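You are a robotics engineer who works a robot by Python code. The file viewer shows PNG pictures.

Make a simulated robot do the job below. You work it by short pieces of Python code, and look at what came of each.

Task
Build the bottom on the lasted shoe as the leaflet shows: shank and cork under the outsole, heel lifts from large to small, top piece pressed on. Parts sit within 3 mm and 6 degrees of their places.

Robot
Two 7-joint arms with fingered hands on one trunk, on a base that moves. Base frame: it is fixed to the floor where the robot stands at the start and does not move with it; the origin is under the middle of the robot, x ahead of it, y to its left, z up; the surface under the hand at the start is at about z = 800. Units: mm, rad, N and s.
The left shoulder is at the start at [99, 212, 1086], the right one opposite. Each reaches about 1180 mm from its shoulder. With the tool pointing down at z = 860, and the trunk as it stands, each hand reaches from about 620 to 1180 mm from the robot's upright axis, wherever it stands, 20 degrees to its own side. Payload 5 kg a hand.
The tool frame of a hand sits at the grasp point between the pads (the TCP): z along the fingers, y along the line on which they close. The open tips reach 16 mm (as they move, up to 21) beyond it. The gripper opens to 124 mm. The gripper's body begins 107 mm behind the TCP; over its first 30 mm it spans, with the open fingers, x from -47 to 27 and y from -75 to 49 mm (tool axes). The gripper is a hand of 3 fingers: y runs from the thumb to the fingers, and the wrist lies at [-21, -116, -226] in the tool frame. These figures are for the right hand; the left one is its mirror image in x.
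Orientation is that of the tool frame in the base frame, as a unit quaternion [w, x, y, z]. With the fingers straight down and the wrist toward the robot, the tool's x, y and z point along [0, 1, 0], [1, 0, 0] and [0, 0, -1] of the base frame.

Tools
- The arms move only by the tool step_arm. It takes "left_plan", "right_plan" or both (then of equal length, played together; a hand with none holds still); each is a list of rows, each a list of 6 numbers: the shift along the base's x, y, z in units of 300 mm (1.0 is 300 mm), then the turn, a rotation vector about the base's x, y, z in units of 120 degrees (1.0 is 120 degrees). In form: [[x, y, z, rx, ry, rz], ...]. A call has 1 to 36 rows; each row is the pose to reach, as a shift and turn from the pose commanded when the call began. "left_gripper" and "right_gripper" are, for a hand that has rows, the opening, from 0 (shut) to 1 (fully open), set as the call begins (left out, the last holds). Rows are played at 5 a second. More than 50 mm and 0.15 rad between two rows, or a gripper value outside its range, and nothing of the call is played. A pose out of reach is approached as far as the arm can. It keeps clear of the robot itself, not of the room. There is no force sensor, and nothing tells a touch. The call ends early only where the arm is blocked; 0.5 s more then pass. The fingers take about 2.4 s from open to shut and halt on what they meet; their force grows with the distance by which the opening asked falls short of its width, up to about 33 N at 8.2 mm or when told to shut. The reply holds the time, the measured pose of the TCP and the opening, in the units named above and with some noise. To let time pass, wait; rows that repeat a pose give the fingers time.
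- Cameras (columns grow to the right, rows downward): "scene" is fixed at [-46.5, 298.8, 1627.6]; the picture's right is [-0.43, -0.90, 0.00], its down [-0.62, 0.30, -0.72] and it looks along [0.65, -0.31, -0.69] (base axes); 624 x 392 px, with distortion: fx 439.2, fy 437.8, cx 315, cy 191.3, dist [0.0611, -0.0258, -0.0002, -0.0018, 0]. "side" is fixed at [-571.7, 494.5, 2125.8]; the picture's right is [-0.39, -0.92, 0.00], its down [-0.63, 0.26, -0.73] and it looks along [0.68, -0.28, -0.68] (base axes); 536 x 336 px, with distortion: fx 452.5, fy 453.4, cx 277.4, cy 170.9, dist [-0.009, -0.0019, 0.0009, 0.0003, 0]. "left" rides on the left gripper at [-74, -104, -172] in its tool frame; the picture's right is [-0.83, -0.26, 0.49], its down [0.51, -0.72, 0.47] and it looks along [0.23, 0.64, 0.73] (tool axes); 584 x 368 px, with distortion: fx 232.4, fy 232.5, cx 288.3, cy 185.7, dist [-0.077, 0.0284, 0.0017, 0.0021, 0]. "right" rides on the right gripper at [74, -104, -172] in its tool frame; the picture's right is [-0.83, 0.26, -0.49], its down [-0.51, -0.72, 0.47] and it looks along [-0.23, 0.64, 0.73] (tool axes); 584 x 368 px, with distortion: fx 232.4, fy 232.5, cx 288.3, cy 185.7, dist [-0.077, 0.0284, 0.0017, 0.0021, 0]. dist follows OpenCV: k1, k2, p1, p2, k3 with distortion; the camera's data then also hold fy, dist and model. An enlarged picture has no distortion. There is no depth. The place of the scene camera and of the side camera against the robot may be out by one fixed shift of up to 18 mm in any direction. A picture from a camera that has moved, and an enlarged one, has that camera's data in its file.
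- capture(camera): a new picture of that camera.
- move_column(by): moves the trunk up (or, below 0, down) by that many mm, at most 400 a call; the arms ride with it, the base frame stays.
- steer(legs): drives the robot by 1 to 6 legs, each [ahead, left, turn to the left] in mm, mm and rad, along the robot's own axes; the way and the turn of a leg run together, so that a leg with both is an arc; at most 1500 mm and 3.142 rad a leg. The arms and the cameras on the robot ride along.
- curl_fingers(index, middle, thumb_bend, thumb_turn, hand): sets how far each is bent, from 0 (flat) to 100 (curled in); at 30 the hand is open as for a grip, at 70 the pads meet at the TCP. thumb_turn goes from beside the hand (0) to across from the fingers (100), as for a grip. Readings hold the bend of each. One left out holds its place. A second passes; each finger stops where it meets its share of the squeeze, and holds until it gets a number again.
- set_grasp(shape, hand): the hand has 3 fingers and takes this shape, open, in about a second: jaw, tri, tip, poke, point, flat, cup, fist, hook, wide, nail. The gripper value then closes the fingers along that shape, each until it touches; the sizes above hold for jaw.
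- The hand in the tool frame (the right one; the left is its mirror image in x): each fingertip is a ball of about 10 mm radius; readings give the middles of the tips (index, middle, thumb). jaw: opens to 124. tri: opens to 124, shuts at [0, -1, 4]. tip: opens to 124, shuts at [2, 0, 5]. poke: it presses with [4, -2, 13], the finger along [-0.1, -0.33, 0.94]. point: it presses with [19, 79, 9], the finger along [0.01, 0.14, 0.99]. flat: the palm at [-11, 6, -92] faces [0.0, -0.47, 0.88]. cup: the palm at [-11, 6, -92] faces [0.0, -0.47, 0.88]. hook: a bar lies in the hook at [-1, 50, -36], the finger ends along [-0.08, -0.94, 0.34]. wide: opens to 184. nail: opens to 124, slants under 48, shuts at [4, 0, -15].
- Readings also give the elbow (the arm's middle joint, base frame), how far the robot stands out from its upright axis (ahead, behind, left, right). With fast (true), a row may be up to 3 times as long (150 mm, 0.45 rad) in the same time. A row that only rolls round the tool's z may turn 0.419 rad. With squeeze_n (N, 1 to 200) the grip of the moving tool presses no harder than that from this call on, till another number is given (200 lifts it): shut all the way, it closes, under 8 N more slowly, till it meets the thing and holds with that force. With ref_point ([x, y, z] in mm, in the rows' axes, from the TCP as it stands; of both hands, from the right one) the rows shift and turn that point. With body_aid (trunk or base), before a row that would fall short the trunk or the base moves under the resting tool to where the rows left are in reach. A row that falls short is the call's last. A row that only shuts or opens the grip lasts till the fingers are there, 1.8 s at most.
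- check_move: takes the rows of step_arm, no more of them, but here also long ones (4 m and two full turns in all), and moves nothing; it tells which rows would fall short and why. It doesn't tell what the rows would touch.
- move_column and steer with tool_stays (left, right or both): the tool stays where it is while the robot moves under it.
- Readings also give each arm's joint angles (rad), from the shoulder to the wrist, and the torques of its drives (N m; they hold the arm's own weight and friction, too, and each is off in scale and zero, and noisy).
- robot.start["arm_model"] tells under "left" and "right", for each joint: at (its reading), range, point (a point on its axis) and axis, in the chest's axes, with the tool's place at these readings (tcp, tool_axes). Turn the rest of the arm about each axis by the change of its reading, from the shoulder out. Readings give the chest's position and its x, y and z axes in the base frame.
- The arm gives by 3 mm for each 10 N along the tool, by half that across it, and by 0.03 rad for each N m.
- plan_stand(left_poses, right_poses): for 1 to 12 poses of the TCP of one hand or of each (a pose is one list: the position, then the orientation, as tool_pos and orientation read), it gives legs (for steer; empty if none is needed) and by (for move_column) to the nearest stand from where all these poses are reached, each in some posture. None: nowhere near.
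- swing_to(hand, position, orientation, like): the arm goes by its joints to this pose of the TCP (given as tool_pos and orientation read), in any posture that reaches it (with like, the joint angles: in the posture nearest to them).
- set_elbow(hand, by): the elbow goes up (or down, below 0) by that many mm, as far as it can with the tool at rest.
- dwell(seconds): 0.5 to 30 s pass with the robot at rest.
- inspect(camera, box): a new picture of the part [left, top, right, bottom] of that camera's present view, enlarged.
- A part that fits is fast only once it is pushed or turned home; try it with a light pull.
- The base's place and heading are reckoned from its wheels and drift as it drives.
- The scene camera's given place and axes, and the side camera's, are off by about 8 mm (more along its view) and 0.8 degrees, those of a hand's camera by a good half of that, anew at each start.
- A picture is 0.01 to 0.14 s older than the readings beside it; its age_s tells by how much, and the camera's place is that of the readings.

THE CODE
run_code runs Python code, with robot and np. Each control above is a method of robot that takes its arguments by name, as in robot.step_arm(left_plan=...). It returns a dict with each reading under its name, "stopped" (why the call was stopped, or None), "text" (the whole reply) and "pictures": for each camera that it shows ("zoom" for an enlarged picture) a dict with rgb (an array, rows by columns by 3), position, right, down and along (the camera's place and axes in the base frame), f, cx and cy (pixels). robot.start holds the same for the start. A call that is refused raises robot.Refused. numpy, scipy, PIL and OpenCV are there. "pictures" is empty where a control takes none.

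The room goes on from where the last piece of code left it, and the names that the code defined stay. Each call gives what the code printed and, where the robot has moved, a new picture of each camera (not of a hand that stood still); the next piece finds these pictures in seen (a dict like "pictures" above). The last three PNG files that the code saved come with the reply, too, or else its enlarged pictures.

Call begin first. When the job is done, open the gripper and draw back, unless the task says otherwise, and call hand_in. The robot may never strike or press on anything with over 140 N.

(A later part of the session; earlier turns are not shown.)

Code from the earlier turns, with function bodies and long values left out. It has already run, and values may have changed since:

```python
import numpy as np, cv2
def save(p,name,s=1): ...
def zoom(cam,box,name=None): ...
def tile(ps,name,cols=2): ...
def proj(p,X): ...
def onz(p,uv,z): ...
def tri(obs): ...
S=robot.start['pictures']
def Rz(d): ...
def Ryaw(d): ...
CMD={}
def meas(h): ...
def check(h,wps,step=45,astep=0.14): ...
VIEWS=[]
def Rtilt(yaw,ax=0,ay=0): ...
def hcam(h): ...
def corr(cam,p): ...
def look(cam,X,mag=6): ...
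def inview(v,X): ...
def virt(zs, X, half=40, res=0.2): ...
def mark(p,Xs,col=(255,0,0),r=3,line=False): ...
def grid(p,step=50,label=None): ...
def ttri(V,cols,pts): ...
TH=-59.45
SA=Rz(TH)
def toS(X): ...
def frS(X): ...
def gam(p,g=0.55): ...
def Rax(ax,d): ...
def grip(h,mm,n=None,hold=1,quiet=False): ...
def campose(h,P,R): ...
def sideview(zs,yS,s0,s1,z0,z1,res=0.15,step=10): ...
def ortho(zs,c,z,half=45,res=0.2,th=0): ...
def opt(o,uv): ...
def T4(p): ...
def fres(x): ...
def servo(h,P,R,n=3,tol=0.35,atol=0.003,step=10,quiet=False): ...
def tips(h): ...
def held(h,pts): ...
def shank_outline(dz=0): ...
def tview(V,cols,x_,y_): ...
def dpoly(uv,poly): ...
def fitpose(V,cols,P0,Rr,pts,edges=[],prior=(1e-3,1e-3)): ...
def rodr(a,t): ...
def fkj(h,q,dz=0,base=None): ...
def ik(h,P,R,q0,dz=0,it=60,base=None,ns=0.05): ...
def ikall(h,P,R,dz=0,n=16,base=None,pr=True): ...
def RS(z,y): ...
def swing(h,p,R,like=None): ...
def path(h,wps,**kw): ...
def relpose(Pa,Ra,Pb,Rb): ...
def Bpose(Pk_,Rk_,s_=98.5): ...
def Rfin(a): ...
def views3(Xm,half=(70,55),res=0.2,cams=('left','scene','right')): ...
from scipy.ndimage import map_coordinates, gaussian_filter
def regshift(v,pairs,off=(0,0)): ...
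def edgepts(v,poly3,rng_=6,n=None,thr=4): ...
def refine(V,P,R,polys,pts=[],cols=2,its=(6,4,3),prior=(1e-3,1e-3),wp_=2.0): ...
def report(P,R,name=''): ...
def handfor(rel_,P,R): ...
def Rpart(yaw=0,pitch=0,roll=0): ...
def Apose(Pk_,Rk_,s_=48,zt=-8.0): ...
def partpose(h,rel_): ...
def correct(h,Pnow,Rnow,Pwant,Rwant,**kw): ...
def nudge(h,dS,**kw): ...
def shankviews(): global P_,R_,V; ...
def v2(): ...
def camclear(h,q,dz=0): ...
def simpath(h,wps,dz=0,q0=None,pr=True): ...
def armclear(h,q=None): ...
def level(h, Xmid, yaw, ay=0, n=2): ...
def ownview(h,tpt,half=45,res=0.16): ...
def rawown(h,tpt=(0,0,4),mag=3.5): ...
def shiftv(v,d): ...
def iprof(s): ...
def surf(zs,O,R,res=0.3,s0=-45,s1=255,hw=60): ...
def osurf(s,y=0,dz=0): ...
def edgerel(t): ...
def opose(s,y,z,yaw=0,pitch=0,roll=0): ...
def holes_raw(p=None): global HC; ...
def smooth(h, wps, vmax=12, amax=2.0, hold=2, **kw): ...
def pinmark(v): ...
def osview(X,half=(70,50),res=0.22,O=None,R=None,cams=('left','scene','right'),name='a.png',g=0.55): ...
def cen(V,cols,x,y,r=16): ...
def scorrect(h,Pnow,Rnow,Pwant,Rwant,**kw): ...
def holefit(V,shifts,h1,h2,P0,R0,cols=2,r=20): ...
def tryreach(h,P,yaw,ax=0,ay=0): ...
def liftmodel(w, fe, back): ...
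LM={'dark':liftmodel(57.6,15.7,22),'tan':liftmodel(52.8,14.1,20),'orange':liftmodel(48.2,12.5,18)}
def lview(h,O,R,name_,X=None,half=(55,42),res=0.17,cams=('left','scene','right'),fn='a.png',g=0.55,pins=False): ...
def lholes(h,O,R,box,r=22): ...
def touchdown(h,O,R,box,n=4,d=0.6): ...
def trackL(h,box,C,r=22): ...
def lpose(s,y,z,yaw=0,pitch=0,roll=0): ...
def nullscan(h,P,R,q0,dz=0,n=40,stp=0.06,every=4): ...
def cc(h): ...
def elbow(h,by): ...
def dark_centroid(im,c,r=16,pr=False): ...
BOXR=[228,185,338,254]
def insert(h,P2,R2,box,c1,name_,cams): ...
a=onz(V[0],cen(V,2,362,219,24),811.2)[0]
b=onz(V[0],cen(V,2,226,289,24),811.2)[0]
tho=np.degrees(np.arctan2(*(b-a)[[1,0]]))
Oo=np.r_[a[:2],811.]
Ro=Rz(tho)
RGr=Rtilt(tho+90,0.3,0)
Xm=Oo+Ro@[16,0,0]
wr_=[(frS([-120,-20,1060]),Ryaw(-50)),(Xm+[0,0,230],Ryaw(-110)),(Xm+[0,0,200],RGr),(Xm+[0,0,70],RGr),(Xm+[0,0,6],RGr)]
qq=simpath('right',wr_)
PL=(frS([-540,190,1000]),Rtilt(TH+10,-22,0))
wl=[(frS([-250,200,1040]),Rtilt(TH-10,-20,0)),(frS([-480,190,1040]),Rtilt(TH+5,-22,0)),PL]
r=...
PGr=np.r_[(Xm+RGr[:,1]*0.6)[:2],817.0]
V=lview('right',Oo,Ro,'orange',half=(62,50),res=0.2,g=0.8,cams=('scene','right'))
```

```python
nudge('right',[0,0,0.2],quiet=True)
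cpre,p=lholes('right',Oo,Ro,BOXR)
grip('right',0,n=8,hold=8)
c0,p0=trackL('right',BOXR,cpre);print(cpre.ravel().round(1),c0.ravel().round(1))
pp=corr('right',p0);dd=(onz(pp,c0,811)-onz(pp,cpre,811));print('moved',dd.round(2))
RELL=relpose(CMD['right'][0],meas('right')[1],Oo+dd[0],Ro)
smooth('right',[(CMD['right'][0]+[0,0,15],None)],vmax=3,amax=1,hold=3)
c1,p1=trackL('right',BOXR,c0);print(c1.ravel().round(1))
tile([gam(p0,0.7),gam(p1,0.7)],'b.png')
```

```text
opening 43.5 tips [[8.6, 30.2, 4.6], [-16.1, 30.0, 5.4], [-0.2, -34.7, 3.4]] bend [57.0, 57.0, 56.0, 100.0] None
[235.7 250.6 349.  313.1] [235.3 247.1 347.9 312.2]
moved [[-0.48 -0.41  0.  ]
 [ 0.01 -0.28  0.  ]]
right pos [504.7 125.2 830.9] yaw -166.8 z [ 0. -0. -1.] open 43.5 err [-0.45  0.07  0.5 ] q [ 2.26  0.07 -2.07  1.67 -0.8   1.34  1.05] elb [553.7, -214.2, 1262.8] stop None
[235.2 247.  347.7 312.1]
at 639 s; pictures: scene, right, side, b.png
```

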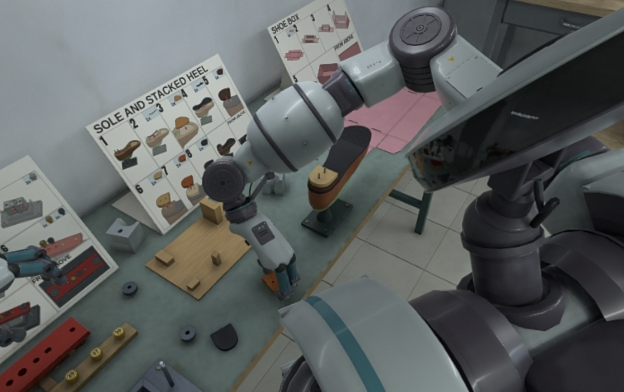

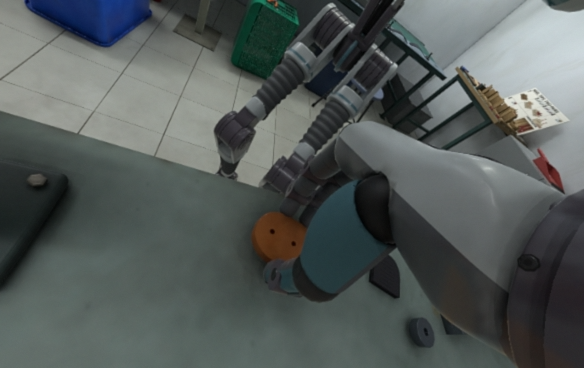

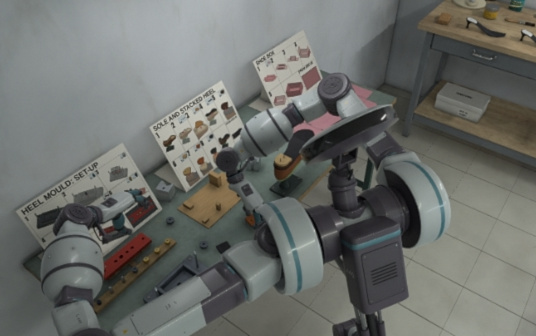

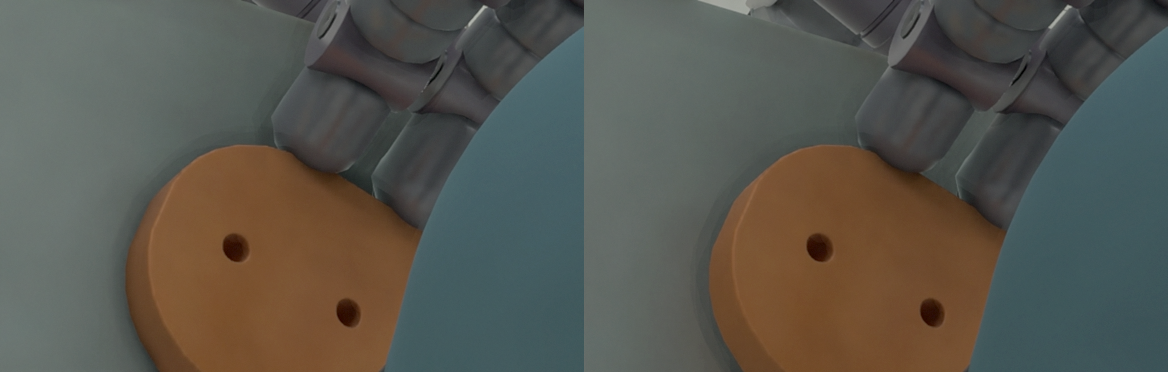

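```python
y0=tho-TH-360;o=toS(Oo)
wc=[lpose(o[0],o[1]+35,880,y0),lpose(o[0],30,1008,y0+20),lpose(-160,30,1010,-95),lpose(0,0,1008,0),lpose(0,0,1003,0)]
simpath('right',wc);r=check('right',wc[:3])
if 'every row' in r['text']:
    smooth('right',wc[:2],vmax=13,amax=2.5)
    c1,p1=trackL('right',BOXR,c1);print(c1.ravel().round(1),cc('right'))
    smooth('right',wc[2:3],vmax=18,amax=3)
    c1,p1=trackL('right',BOXR,c1);print(c1.ravel().round(1),cc('right'))
    r=check('right',wc[3:])
    if 'every row' in r['text']:
        smooth('right',wc[3:4],vmax=15,amax=2.5,quiet=True);smooth('right',wc[4:],vmax=3,amax=1,hold=3)
        c1,p1=trackL('right',BOXR,c1);print(c1.ravel().round(1),cc('right'))
        OBS=(frS([-20,215,1000]),Rtilt(TH-25,-20,0))
        wl=[(frS([-480,190,1040]),Rtilt(TH+5,-22,0)),(frS([-250,205,1030]),Rtilt(TH-10,-20,0)),OBS]
        r=check('left',wl)
        if 'every row' in r['text']: smooth('left',wl,vmax=35,amax=8,hold=3);print(cc('left'))
        O_=frS([0,0,1003])
        V=lview(None,O_,SA,'orange',X=frS([12,0,984]),half=(45,42),res=0.15,pins=True,g=0.7,cams=('left','scene'))
```

```text
[ 2.21  0.1  -1.89  1.58 -0.86  1.53  1.11] margin 0.48 err 0.000 cam 79 elbS [ 126. -153. 1241.] wrS [-188.  132. 1110.]
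   [ 2.41  0.03 -1.85  1.55 -0.77  1.76  0.84] margin 0.25 err 0.000 cam 79 elbS [  88. -151. 1334.] wrS [-229.  143. 1238.]
   [ 2.61  0.05 -1.93  1.94 -1.36  1.73 -0.28] margin 0.21 err 0.000 cam 96 elbS [  79. -187. 1422.] wrS [-278.    2. 1240.]
   [ 2.26  0.86 -1.66  2.22 -1.97  1.12 -2.19] margin 0.24 err 0.000 cam 108 elbS [ 336. -443. 1249.] wrS [  38. -115. 1238.]
   [ 2.23  0.86 -1.63  2.22 -1.99  1.13 -2.19] margin 0.29 err 0.000 cam 108 elbS [ 337. -442. 1240.] wrS [  38. -115. 1233.]
every row is in reach
right fingertips at the last pose, as now bent (base frame): [[574.0, 85.0, 1009.0], [553.0, 75.0, 1009.0], [539.0, 140.0, 1010.0]]
right pos [ 547.3  149.9 1012.2] yaw -147.0 z [ 0.01 -0.   -1.  ] open 43.1 err [-0.26 -1.18 -0.2 ] q [ 2.46  0.01 -1.9   1.55 -0.72  1.72  0.8 ] elb [532.0, -181.4, 1355.1] stop None
[234.5 248.3 347.1 313.5] 90
right pos [ 555.   108.7 1014.2] yaw -64.7 z [ 0.    0.01 -1.  ] open 43.1 err [ 0.27  0.02 -0.2 ] q [ 2.56  0.06 -1.89  1.94 -1.39  1.78 -0.27] elb [512.3, -205.4, 1400.5] stop None
[235.4 249.5 348.5 314.6] 108
every row is in reach
right fingertips at the last pose, as now bent (base frame): [[655.0, -29.0, 1002.0], [666.0, -49.0, 1002.0], [602.0, -69.0, 1003.0]]
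right pos [ 632.9  -51.6 1006.4] yaw 30.3 z [-0.    0.01 -1.  ] open 42.4 err [-0.31 -0.3  -1.  ] q [ 2.58  0.79 -2.06  2.22 -1.95  0.87 -2.06] elb [401.8, -530.3, 1351.4] stop None
[234.1 250.7 347.1 315.2] 108
every row is in reach
left fingertips at the last pose, as now bent (base frame): [[795.0, 44.0, 1010.0], [819.0, 47.0, 1010.0], [795.0, 134.0, 979.0]]
left pos [ 799.7   88.7 1001. ] yaw -84.3 z [ 0.04 -0.34 -0.94] open 72.6 err [-0.19 -0.51  1.  ] q [ 2.1   0.8  -1.61  1.49  2.42 -0.9  -1.11] elb [438.8, 530.3, 1190.3] stop None
103
at 663 s; pictures: scene, right, left, side, a.png
```

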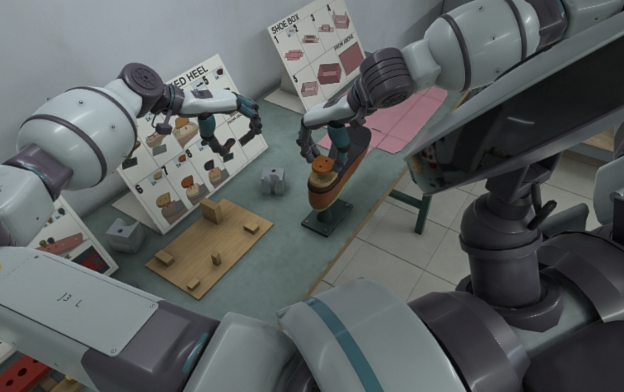

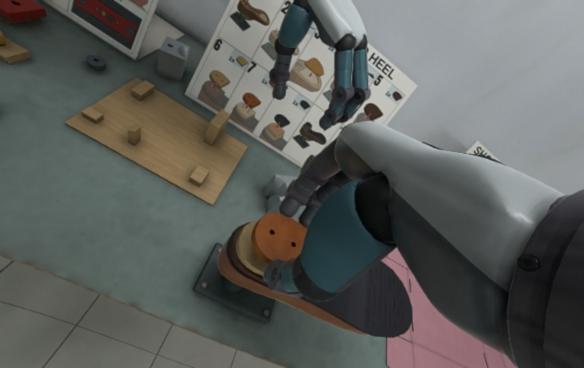

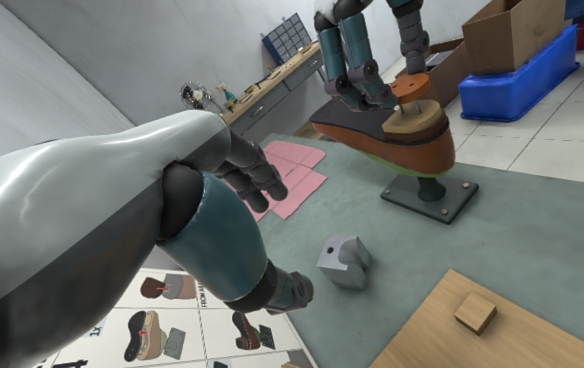

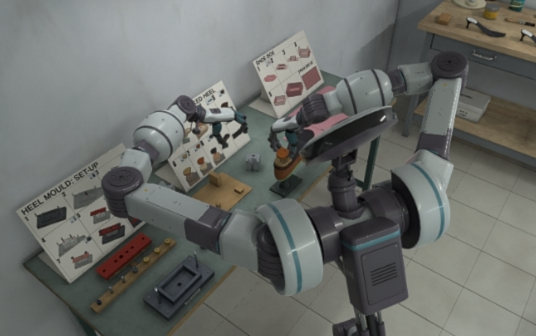

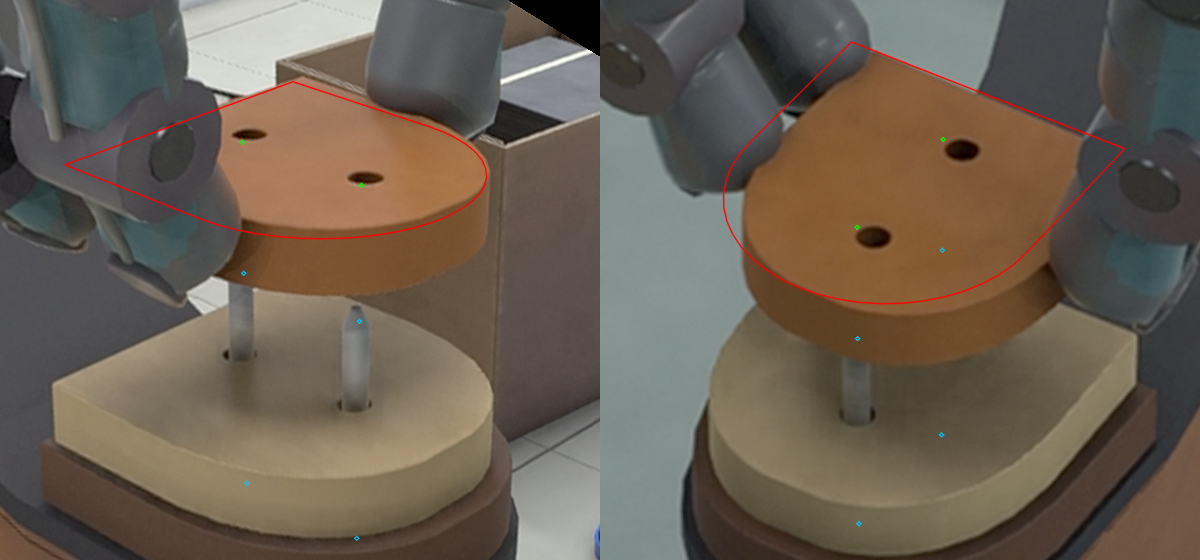

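```python
SH=[(-3.5,-12),(-0.45,-4)];M=LM['orange']
Vs=[shiftv(v,d) for v,d in zip(V,SH)]
P2,R2=fitpose(Vs,2,O_,SA,[((0,0,0),(365.5,177)),((24,0,0),(249,133.5)),((0,0,0),(873,237)),((24,0,0),(962,150)),(M[0],(302,76))]);report(P2,R2)
O_=frS([0,0,994.3]);scorrect('right',P2,R2,O_,SA,vmax=3,amax=1,hold=3)
V=lview(None,O_,SA,'orange',X=frS([12,0,980]),half=(45,42),res=0.15,pins=True,g=0.7,cams=('left','scene'))
```

```text
fit res [ 0.5  1.   0.6  0.9  0.7 -1.2 -0.2 -1.   0.2  0. ]
 S pos [   0.66   -2.6  1001.18] yaw -1.08 pitch(toe up) -0.03 roll 0.59
right pos [ 635.   -49.1 1001.1] yaw 31.2 z [-0.01  0.   -1.  ] open 42.4 err [-0.39  0.09  0.61] q [ 2.6   0.78 -2.06  2.21 -1.92  0.86 -2.1 ] elb [409.1, -527.3, 1348.8] stop None
at 665 s; pictures: scene, right, side, a.png
```

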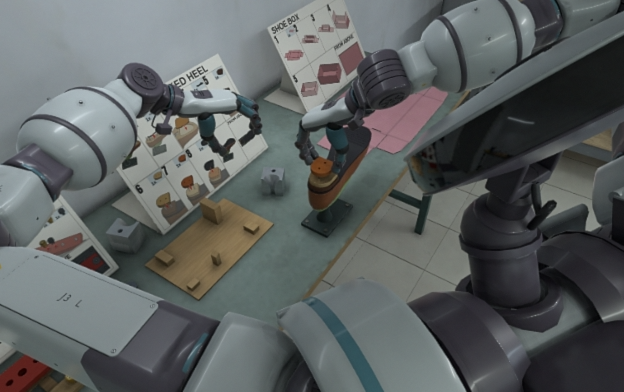

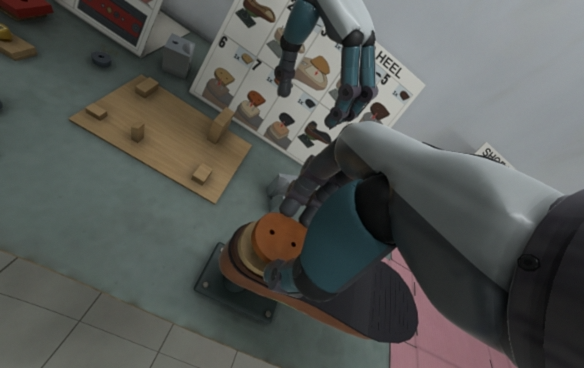

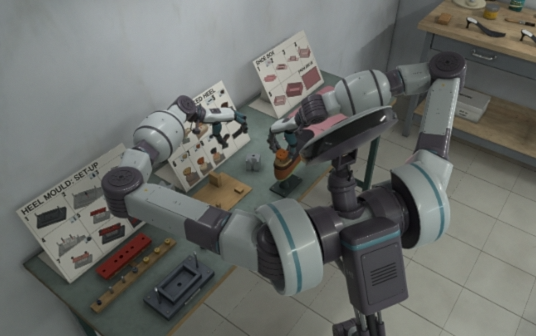

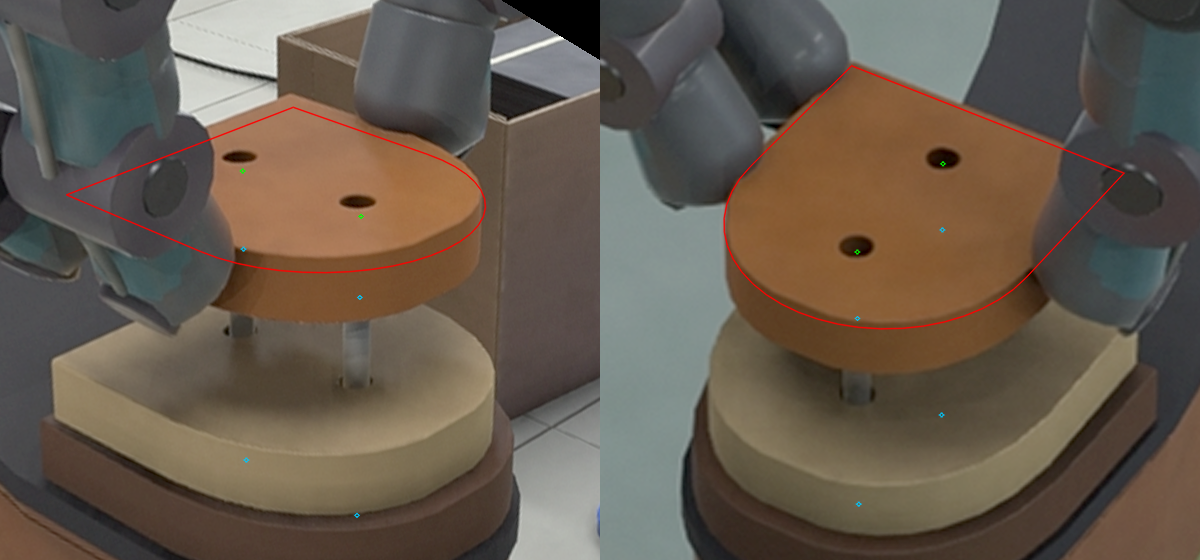

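```python
Vs=[shiftv(v,d) for v,d in zip(V,SH)]
P2,R2=fitpose(Vs,2,O_,SA,[((0,0,0),(357.5,201)),((24,0,0),(239,156.5)),((0,0,0),(856,246)),((24,0,0),(943,158.5)),(M[0],(291,94))]);report(P2,R2)
c1,p1=trackL('right',BOXR,c1)
z,V=insert('right',P2,R2,BOXR,c1,'orange',('left','scene'))
```

```text
fit res [-0.1  0.3  0.5  0.1  0.3 -0.4 -0.2 -0.2 -0.1  0. ]
 S pos [ -0.04  -0.01 994.71] yaw -0.32 pitch(toe up) -0.31 roll 0.20
[234.1 250.8 347.  315.3] [234.1 250.8 347.1 315.3]
right pos [635.3 -48.7 983.4] yaw 31.2 z [-0.01  0.   -1.  ] open 42.2 err [-0.18  0.47 -0.09] q [ 2.57  0.78 -2.07  2.21 -1.97  0.86 -2.08] elb [407.7, -527.8, 1338.7] stop None
top z now 977.6423067620515
at 670 s; pictures: scene, right, side, a.png
```

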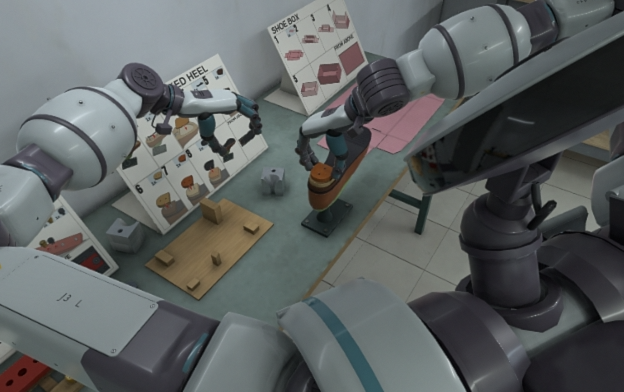

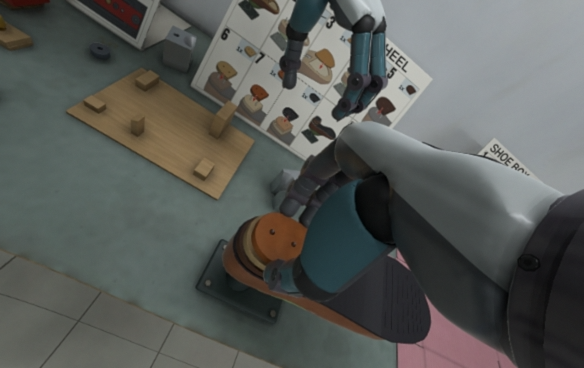

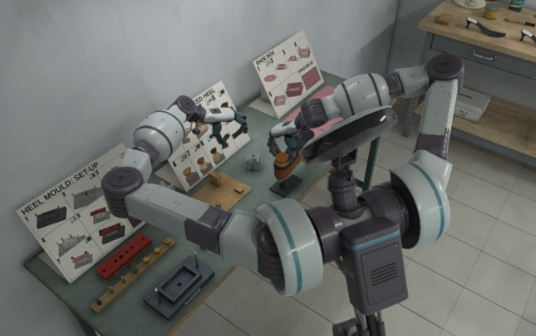

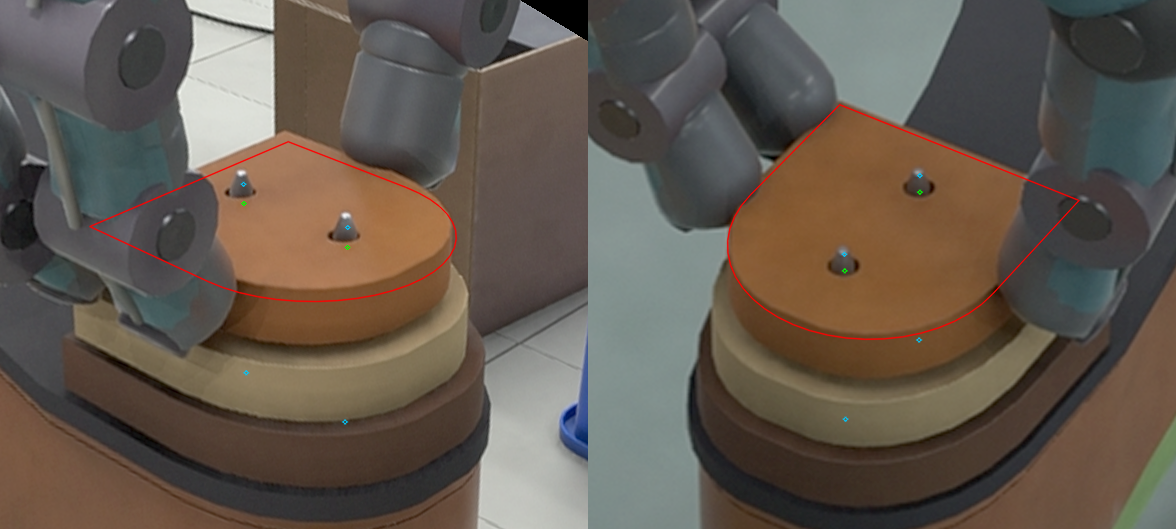

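```python
smooth('right',[(CMD['right'][0]+[0,0,-2.3],None)],vmax=1.5,amax=1,hold=3,quiet=True)
grip('right',52,hold=2,quiet=True);grip('right',64,hold=2,quiet=True)
smooth('right',[(CMD['right'][0]+[0,0,60],None)],vmax=14,amax=3)
V=lview(None,frS([0,0,975.3]),SA,'orange',X=frS([10,0,965]),half=(45,42),res=0.14,pins=True,g=0.7,cams=('left','scene'))
VST=V
z1=zoom('right',[250,70,370,146])
print([ (i,list(v.keys())) for i,v in enumerate(VIEWS)][:3])
save(gam(z1,0.7),'b.png')
```

```text
right pos [ 635.   -48.7 1041.6] yaw 31.2 z [-0.01  0.   -1.  ] open 61.2 err [-0.48  0.47  0.41] q [ 2.6   0.81 -1.97  2.2  -1.83  0.93 -2.17] elb [397.9, -534.0, 1353.4] stop None
[(0, ['h', 'z', 'full', 'r', 'zc', 'fc']), (1, ['h', 'z', 'full', 'r', 'zc', 'fc']), (2, ['h', 'z', 'full', 'r', 'zc', 'fc'])]
at 676 s; pictures: scene, right, side, a.png, b.png
```

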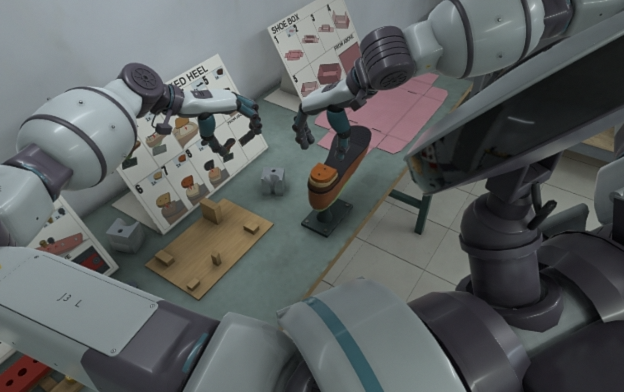

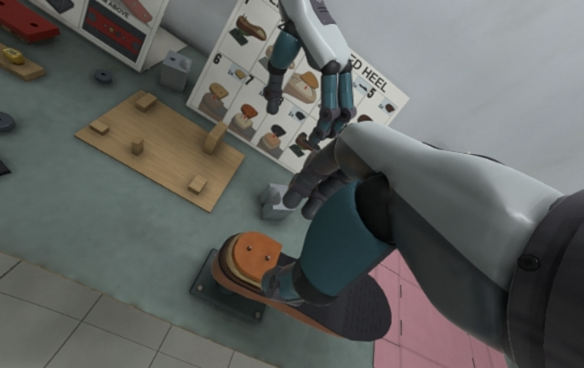

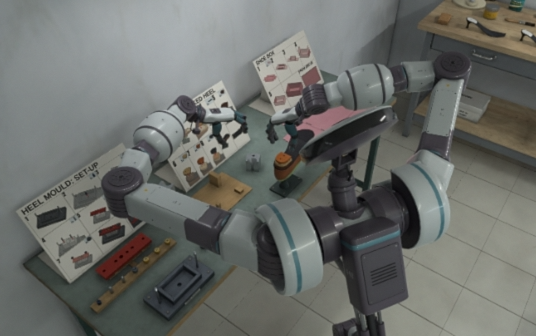

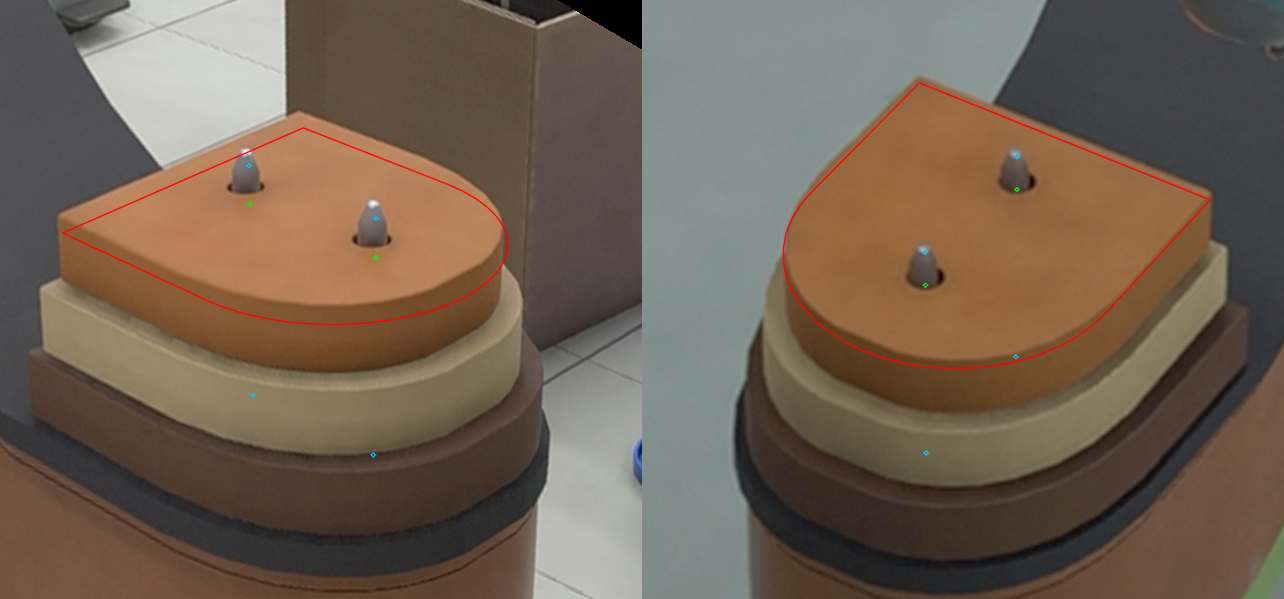

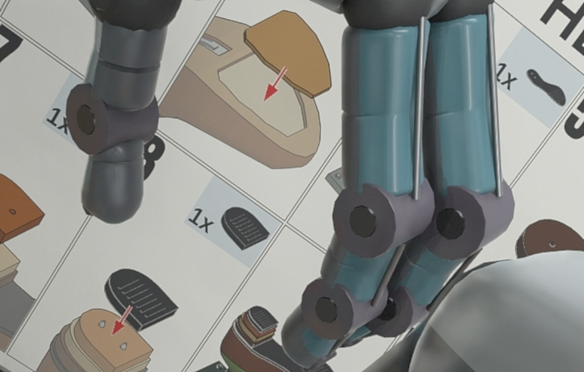

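```python
PL=(frS([-540,190,1000]),Rtilt(TH+10,-22,0))
wl=[(frS([-250,200,1040]),Rtilt(TH-10,-20,0)),(frS([-480,190,1040]),Rtilt(TH+5,-22,0)),PL]
r=check('left',wl)
if 'every row' in r['text']: smooth('left',wl,vmax=35,amax=8,hold=2)
z1=zoom('right',[245,100,345,163]);z2=zoom('right',[290,95,390,158])
tile([gam(z1,0.7),gam(z2,0.7)],'b.png')
LM['top']=liftmodel(44.4,11,13.5)
thp=9.06;Rp=Rz(thp);Op=np.array([456.77,267.18,808.2])-35*Rp[:,0]
V=lview(None,Op,Rp,'top',half=(42,36),res=0.14,g=0.5,cams=('scene','left'))
```

```text
every row is in reach
left fingertips at the last pose, as now bent (base frame): [[537.0, 485.0, 1012.0], [554.0, 502.0, 1012.0], [485.0, 558.0, 977.0]]
left pos [513.9 525.2 999.8] yaw -49.4 z [ 0.24 -0.28 -0.93] open 72.7 err [-0.15  0.88 -0.2 ] q [ 2.16  1.9  -1.66  1.96  2.42 -0.91 -1.13] elb [-38.2, 677.7, 1178.6] stop None
at 680 s; pictures: scene, left, side, b.png, a.png
```

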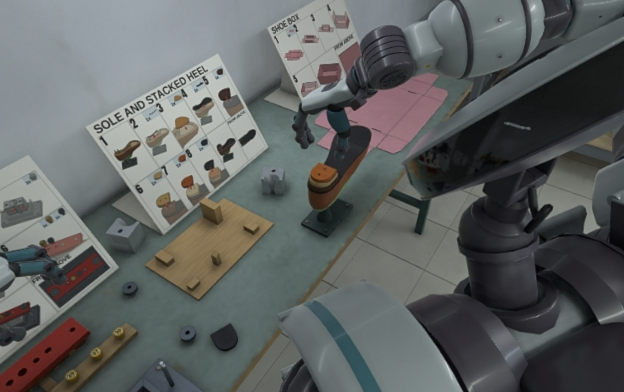

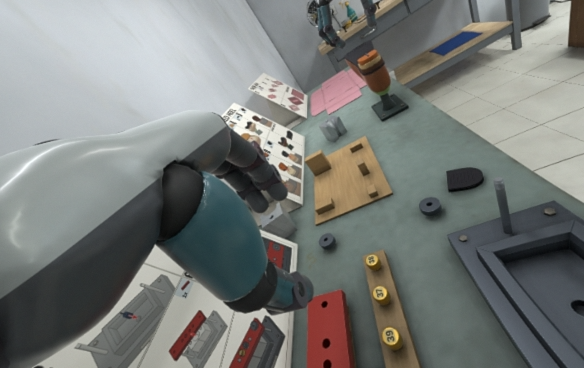

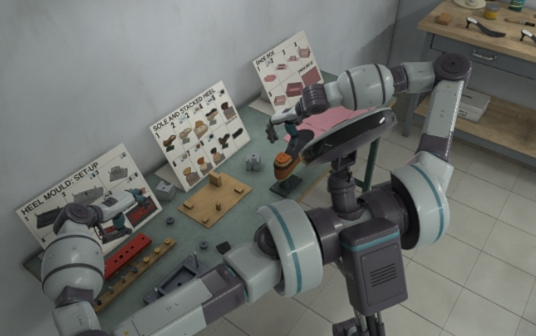

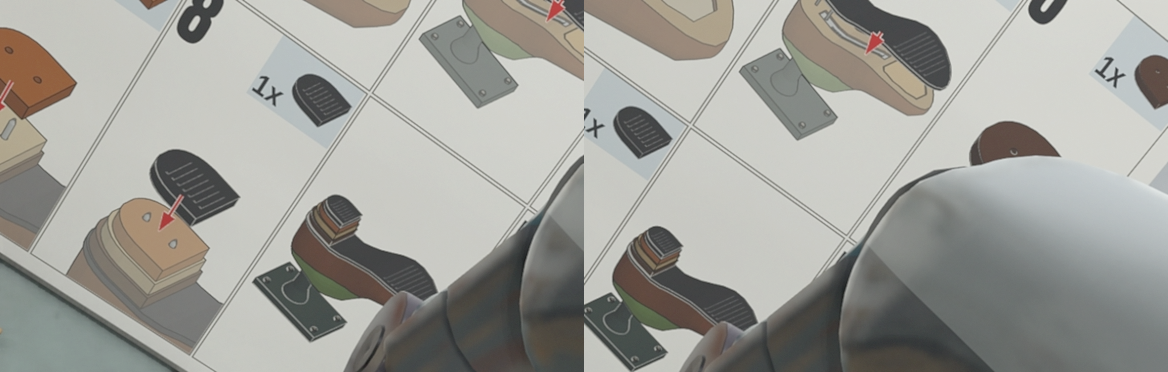

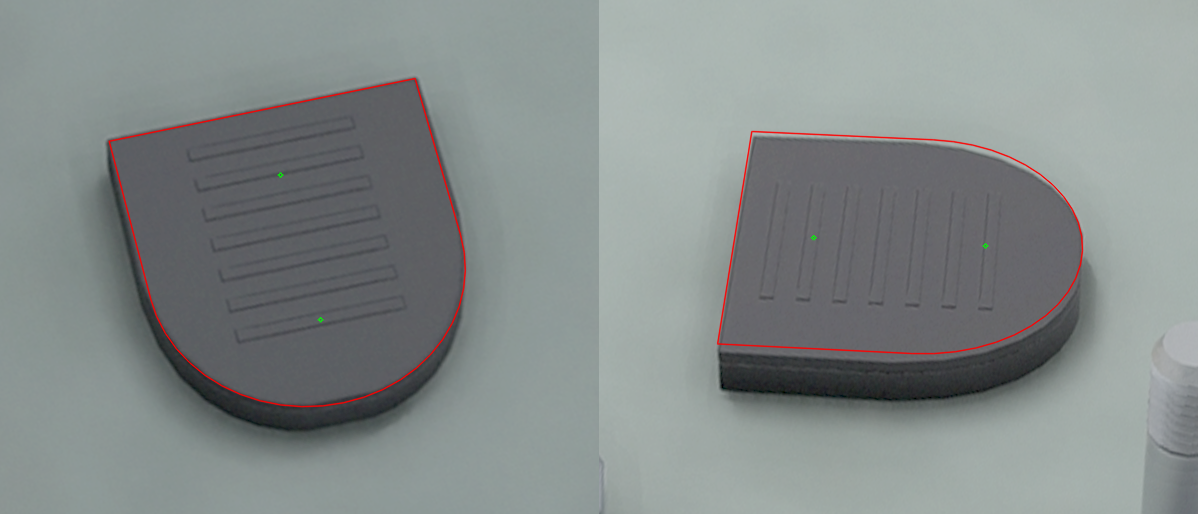

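```python
Xm=Op+Rp@[14,0,0];print(Xm,toS(Xm))
RGr=Rtilt(thp+90,0.3,0)
ikall('right',np.r_[Xm[:2],815.5],RGr,n=14)
wr_=[(frS([-120,-10,1060]),Ryaw(-50)),(frS([-280,0,1040]),Ryaw(-130)),(frS([-340,0,1020]),Ryaw(-200)),(Xm+[0,0,180],RGr),(Xm+[0,0,70],RGr),(Xm+[0,0,7],RGr)]
qq=simpath('right',wr_);print(armclear('right',qq))
zs=[look('scene',frS([-200,170,815]),3.2)]
o=ortho(zs,frS([-200,175,0]),815,(130,100),0.3,TH)
zr=[look('right',frS([-200,170,815]),2.2)]
o2=ortho(zr,frS([-200,175,0]),815,(130,100),0.3,TH)
tile([grid(gam(o,0.7),50),grid(gam(o2,0.7),50)],'a.png')
```

```text
[436.03 263.87 808.2 ] [-355.37   -9.57  808.2 ]
    right [ 1.55  0.21 -1.39  2.    1.12 -1.19 -0.05] margin 0.51 elb [ 489. -278.  945.] wr [ 475.  154. 1042.]
    right [ 2.54 -0.08 -2.29  2.   -2.02  0.12 -2.43] margin 0.28 elb [ 523. -145. 1365.] wr [ 475.  154. 1042.]
    right [ 1.07  0.01 -0.95  2.   -2.3   1.66  2.78] margin 0.22 elb [ 344. -185.  788.] wr [ 475.  154. 1042.]
   [ 2.66  0.22 -1.84  2.09 -1.48  1.76 -0.53] margin 0.24 err 0.000 cam 108 elbS [ 143. -240. 1429.] wrS [-231.  -50. 1285.]
   [ 2.55 -0.12 -1.84  1.59 -0.71  1.77  0.68] margin 0.19 err 0.000 cam 95 elbS [  14. -140. 1381.] wrS [-339.  102. 1265.]
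   [ 2.32  0.06 -1.67  1.69 -0.74  1.25  1.82] margin 0.27 err 0.000 cam 60 elbS [ 106. -149. 1288.] wrS [-264.   90. 1245.]
   [ 2.82  0.03 -2.14  2.06 -0.69  0.23  2.72] margin 0.14 err 0.000 cam 79 elbS [  48. -225. 1488.] wrS [-241.  -32. 1214.]
   [ 2.73 -0.12 -2.3   2.04 -0.29  0.02  2.26] margin 0.15 err 0.000 cam 108 elbS [   4. -173. 1445.] wrS [-241.  -32. 1104.]
   [ 2.62 -0.16 -2.36  2.   -0.14 -0.05  2.04] margin 0.20 err 0.000 cam 108 elbS [   1. -143. 1395.] wrS [-241.  -32. 1041.]
236
at 680 s; pictures: a.png
```

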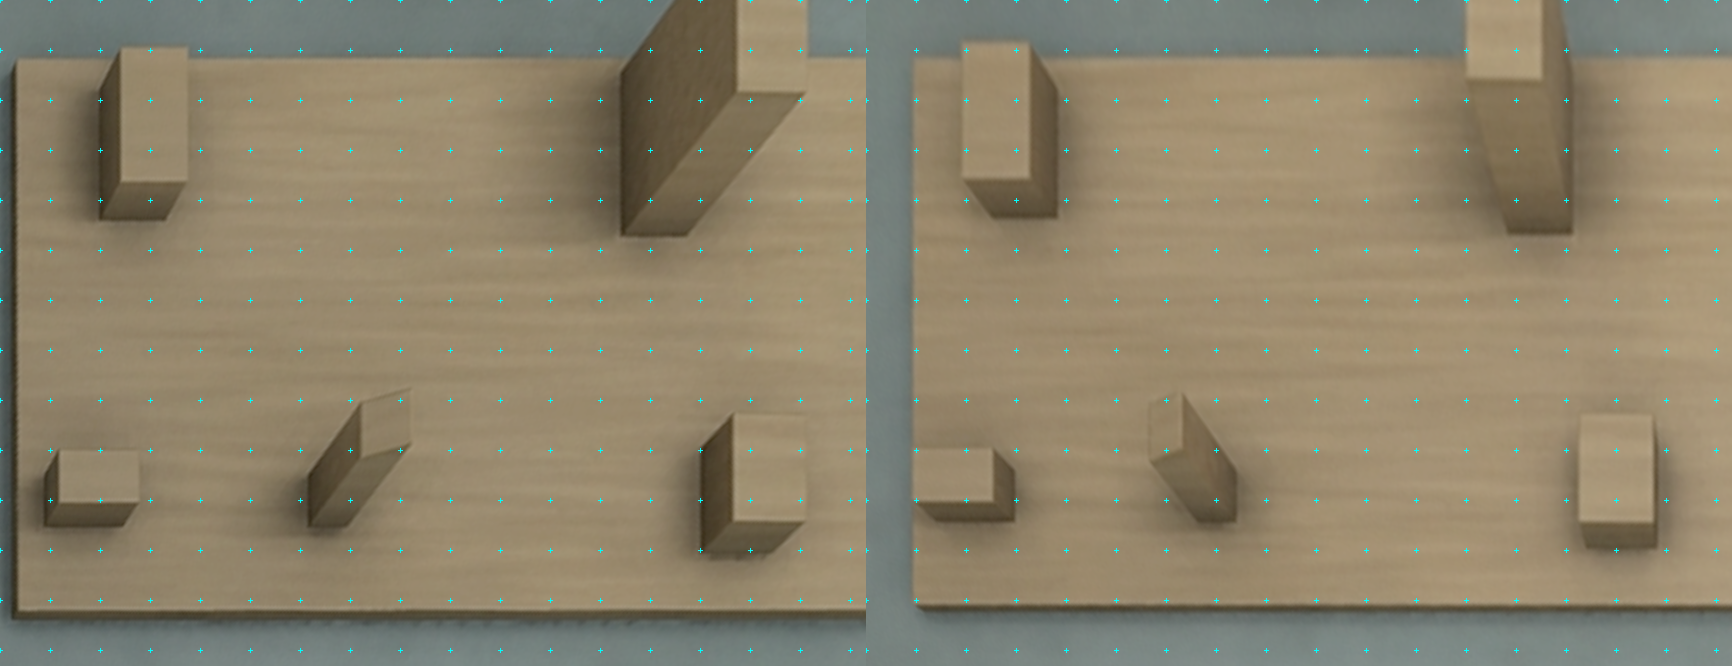

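```python
RGr=Rtilt(thp-90,0.3,0);Xm=Op+Rp@[20.5,0,0]
wr_=[(frS([-120,-10,1060]),Ryaw(-40)),(Xm+[0,0,200],RGr),(Xm+[0,0,60],RGr),(Xm+[0,0,7],RGr)]
qq=simpath('right',wr_);print(armclear('right',qq));r=check('right',wr_)
if 'every row' in r['text']:
    grip('right',58,quiet=True)
    smooth('right',wr_[:3],vmax=30,amax=7,hold=3);print(cc('right'),armclear('right'))
    V=lview('right',Op,Rp,'top',half=(55,45),res=0.18,g=0.55)
```

```text
[ 2.63  0.26 -1.81  2.14 -1.58  1.75 -0.66] margin 0.24 err 0.000 cam 108 elbS [ 161. -248. 1417.] wrS [-222.  -69. 1285.]
   [ 2.6  -0.31 -1.81  1.67 -1.05  1.81  0.1 ] margin 0.09 err 0.000 cam 108 elbS [ -78. -124. 1391.] wrS [-467.   19. 1234.]
   [ 2.34 -0.35 -1.92  1.66 -1.25  1.76  0.18] margin 0.05 err 0.000 cam 108 elbS [ -78.  -87. 1277.] wrS [-467.   19. 1094.]
   [ 2.22 -0.36 -1.96  1.63 -1.35  1.76  0.2 ] margin 0.04 err 0.000 cam 108 elbS [ -76.  -81. 1224.] wrS [-467.   19. 1041.]
262
every row is in reach
right fingertips at the last pose, as now bent (base frame): [[457.0, 226.0, 810.0], [433.0, 221.0, 810.0], [435.0, 306.0, 811.0]]
right pos [442.6 264.4 868.2] yaw -81.1 z [ 0.  0. -1.] open 57.3 err [ 0.15 -0.5   0.  ] q [ 2.1  -0.29 -1.76  1.66 -1.45  2.01  0.24] elb [531.6, -41.1, 1176.2] stop None
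107 217
at 687 s; pictures: scene, right, side, a.png
```

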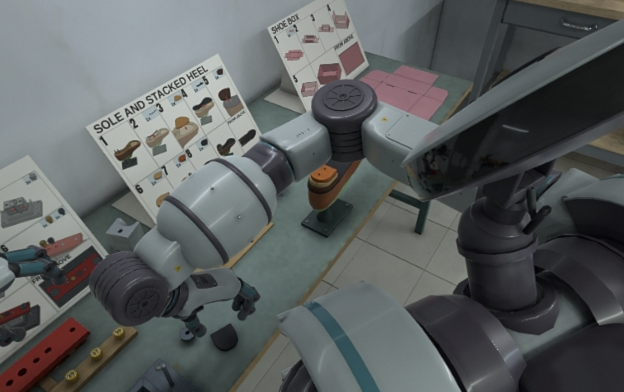

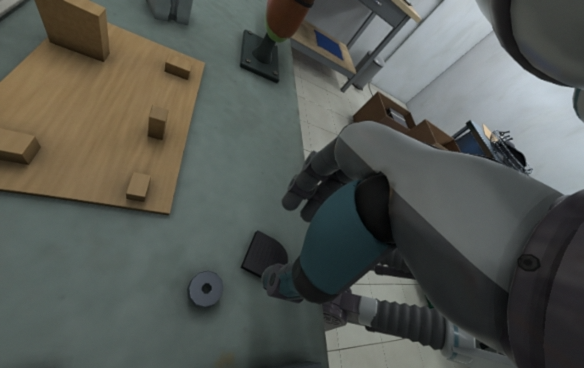

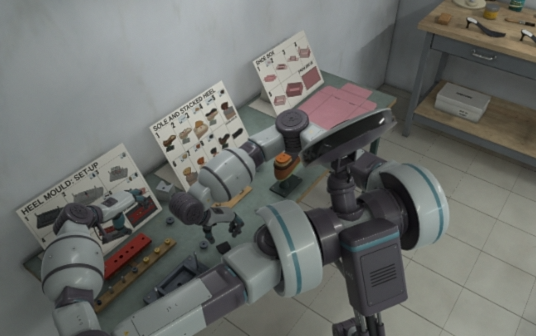

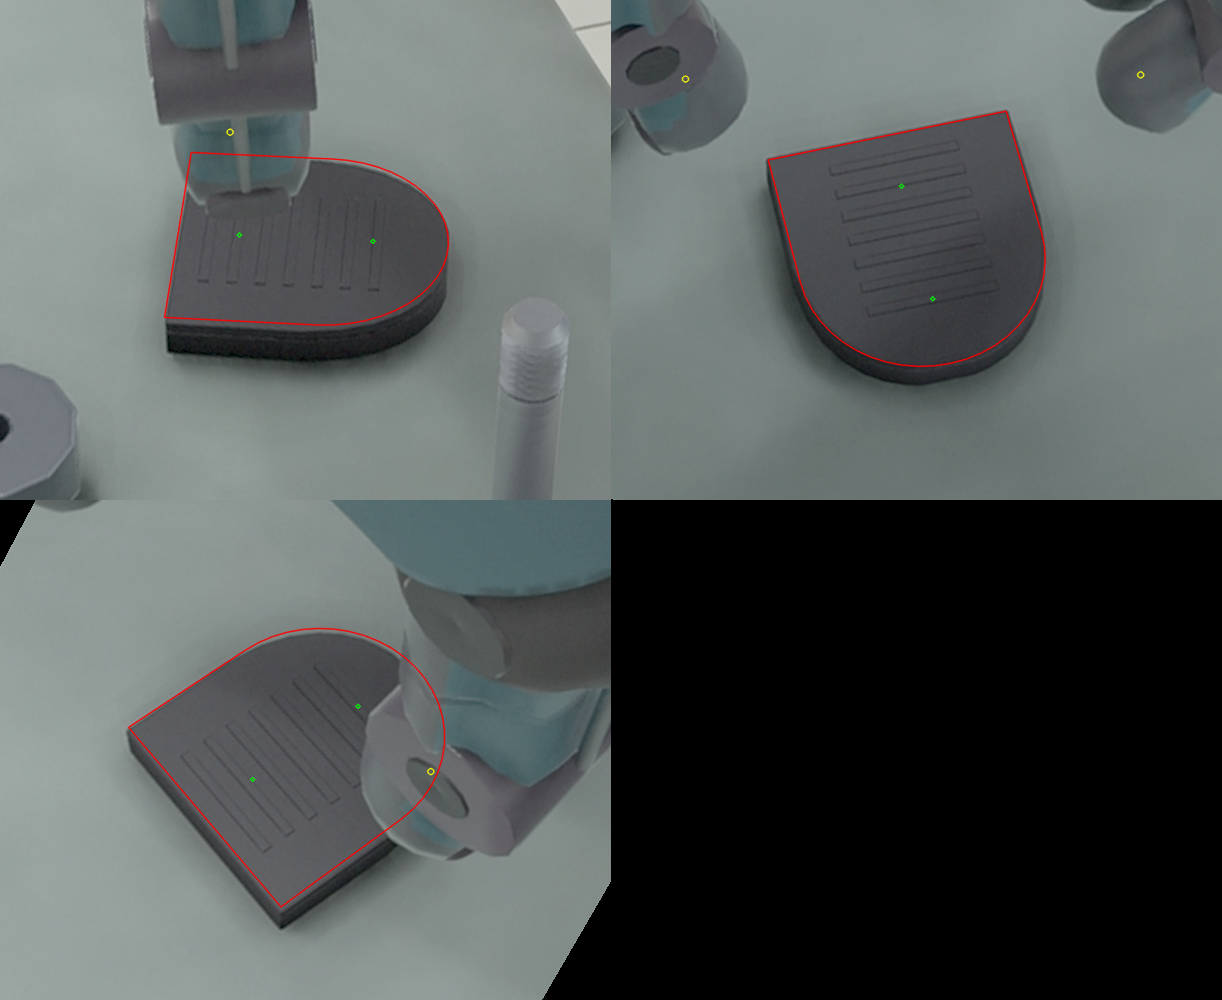

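```python
pl_=corr('left',seen['left']) if 'left' in seen else corr('left',robot.capture(camera='left')['pictures']['left'])
st,e=tri([(V[0],(535,318)),(corr('scene',S['scene']),(160,364))]);print('stud top S',toS(st),e)
def pshift(p0,p1,c,r=40):
    a=gaussian_filter(p0['rgb'].astype(np.float32).mean(2),0.8);b=gaussian_filter(p1['rgb'].astype(np.float32).mean(2),0.8)
    x,y=int(c[0]),int(c[1]);T=a[y-r:y+r,x-r:x+r];Wm=np.array([[1,0,x-r],[0,1,y-r]],np.float32)
    try: cc_,Wm=cv2.findTransformECC(T,b,Wm,cv2.MOTION_TRANSLATION,(3,100,1e-5),None,1)
    except cv2.error: return np.array([np.nan,np.nan])
    return Wm[:,2]-[x-r,y-r]
PGr=np.r_[(Xm+RGr[:,1]*0.6)[:2],817.0]
smooth('right',[(PGr+[0,0,16],RGr)],vmax=10,amax=3,hold=2,quiet=True);print(cc('right'),armclear('right'))
smooth('right',[(PGr,RGr)],vmax=3,amax=1,hold=3);print(armclear('right'))
print(((tips('right')-Op)@Rp).round(1))
pa=corr('right',zoom('right',BOXR));Xc=Op+Rp@[27,-5,0];uv=proj(pa,Xc)[0];g=proj(pa,Xc+[0,0,1])[0]-uv;print(uv,g)
for i in range(5):
    nudge('right',[0,0,-0.6],hold=3,quiet=True);pb=zoom('right',BOXR);d=pshift(pa,pb,uv);pa=pb;m=d@g/(g@g)
    print('cmd z %.1f moved %.2f'%(CMD['right'][0][2],m),d.round(1))
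    if not m>0.25 and i>0: break
save(gam(pa),'b.png')
V=lview('right',Op,Rp,'top',half=(55,45),res=0.18,g=0.55,cams=('left','scene'))
```

```text
stud top S [-483.22    0.13  907.98] [0.2, 0.2]
107 194
right pos [441.7 263.7 817.5] yaw -81.1 z [ 0.  0. -1.] open 57.3 err [-0.85 -0.6   0.5 ] q [ 2.   -0.29 -1.8   1.63 -1.55  2.    0.23] elb [525.8, -44.1, 1133.6] stop None
180
[[ 28.2 -39.3   4.1]
 [  3.5 -38.    3.9]
 [ 20.   37.9   5.2]]
[271.89 248.49] [ 2.58 -1.79]
cmd z 816.4 moved -0.02 [0.1 0.3]
cmd z 815.8 moved 0.46 [ 1.3 -0.7]
cmd z 815.2 moved 0.02 [0.2 0.1]
at 695 s; pictures: scene, right, side, b.png, a.png
```

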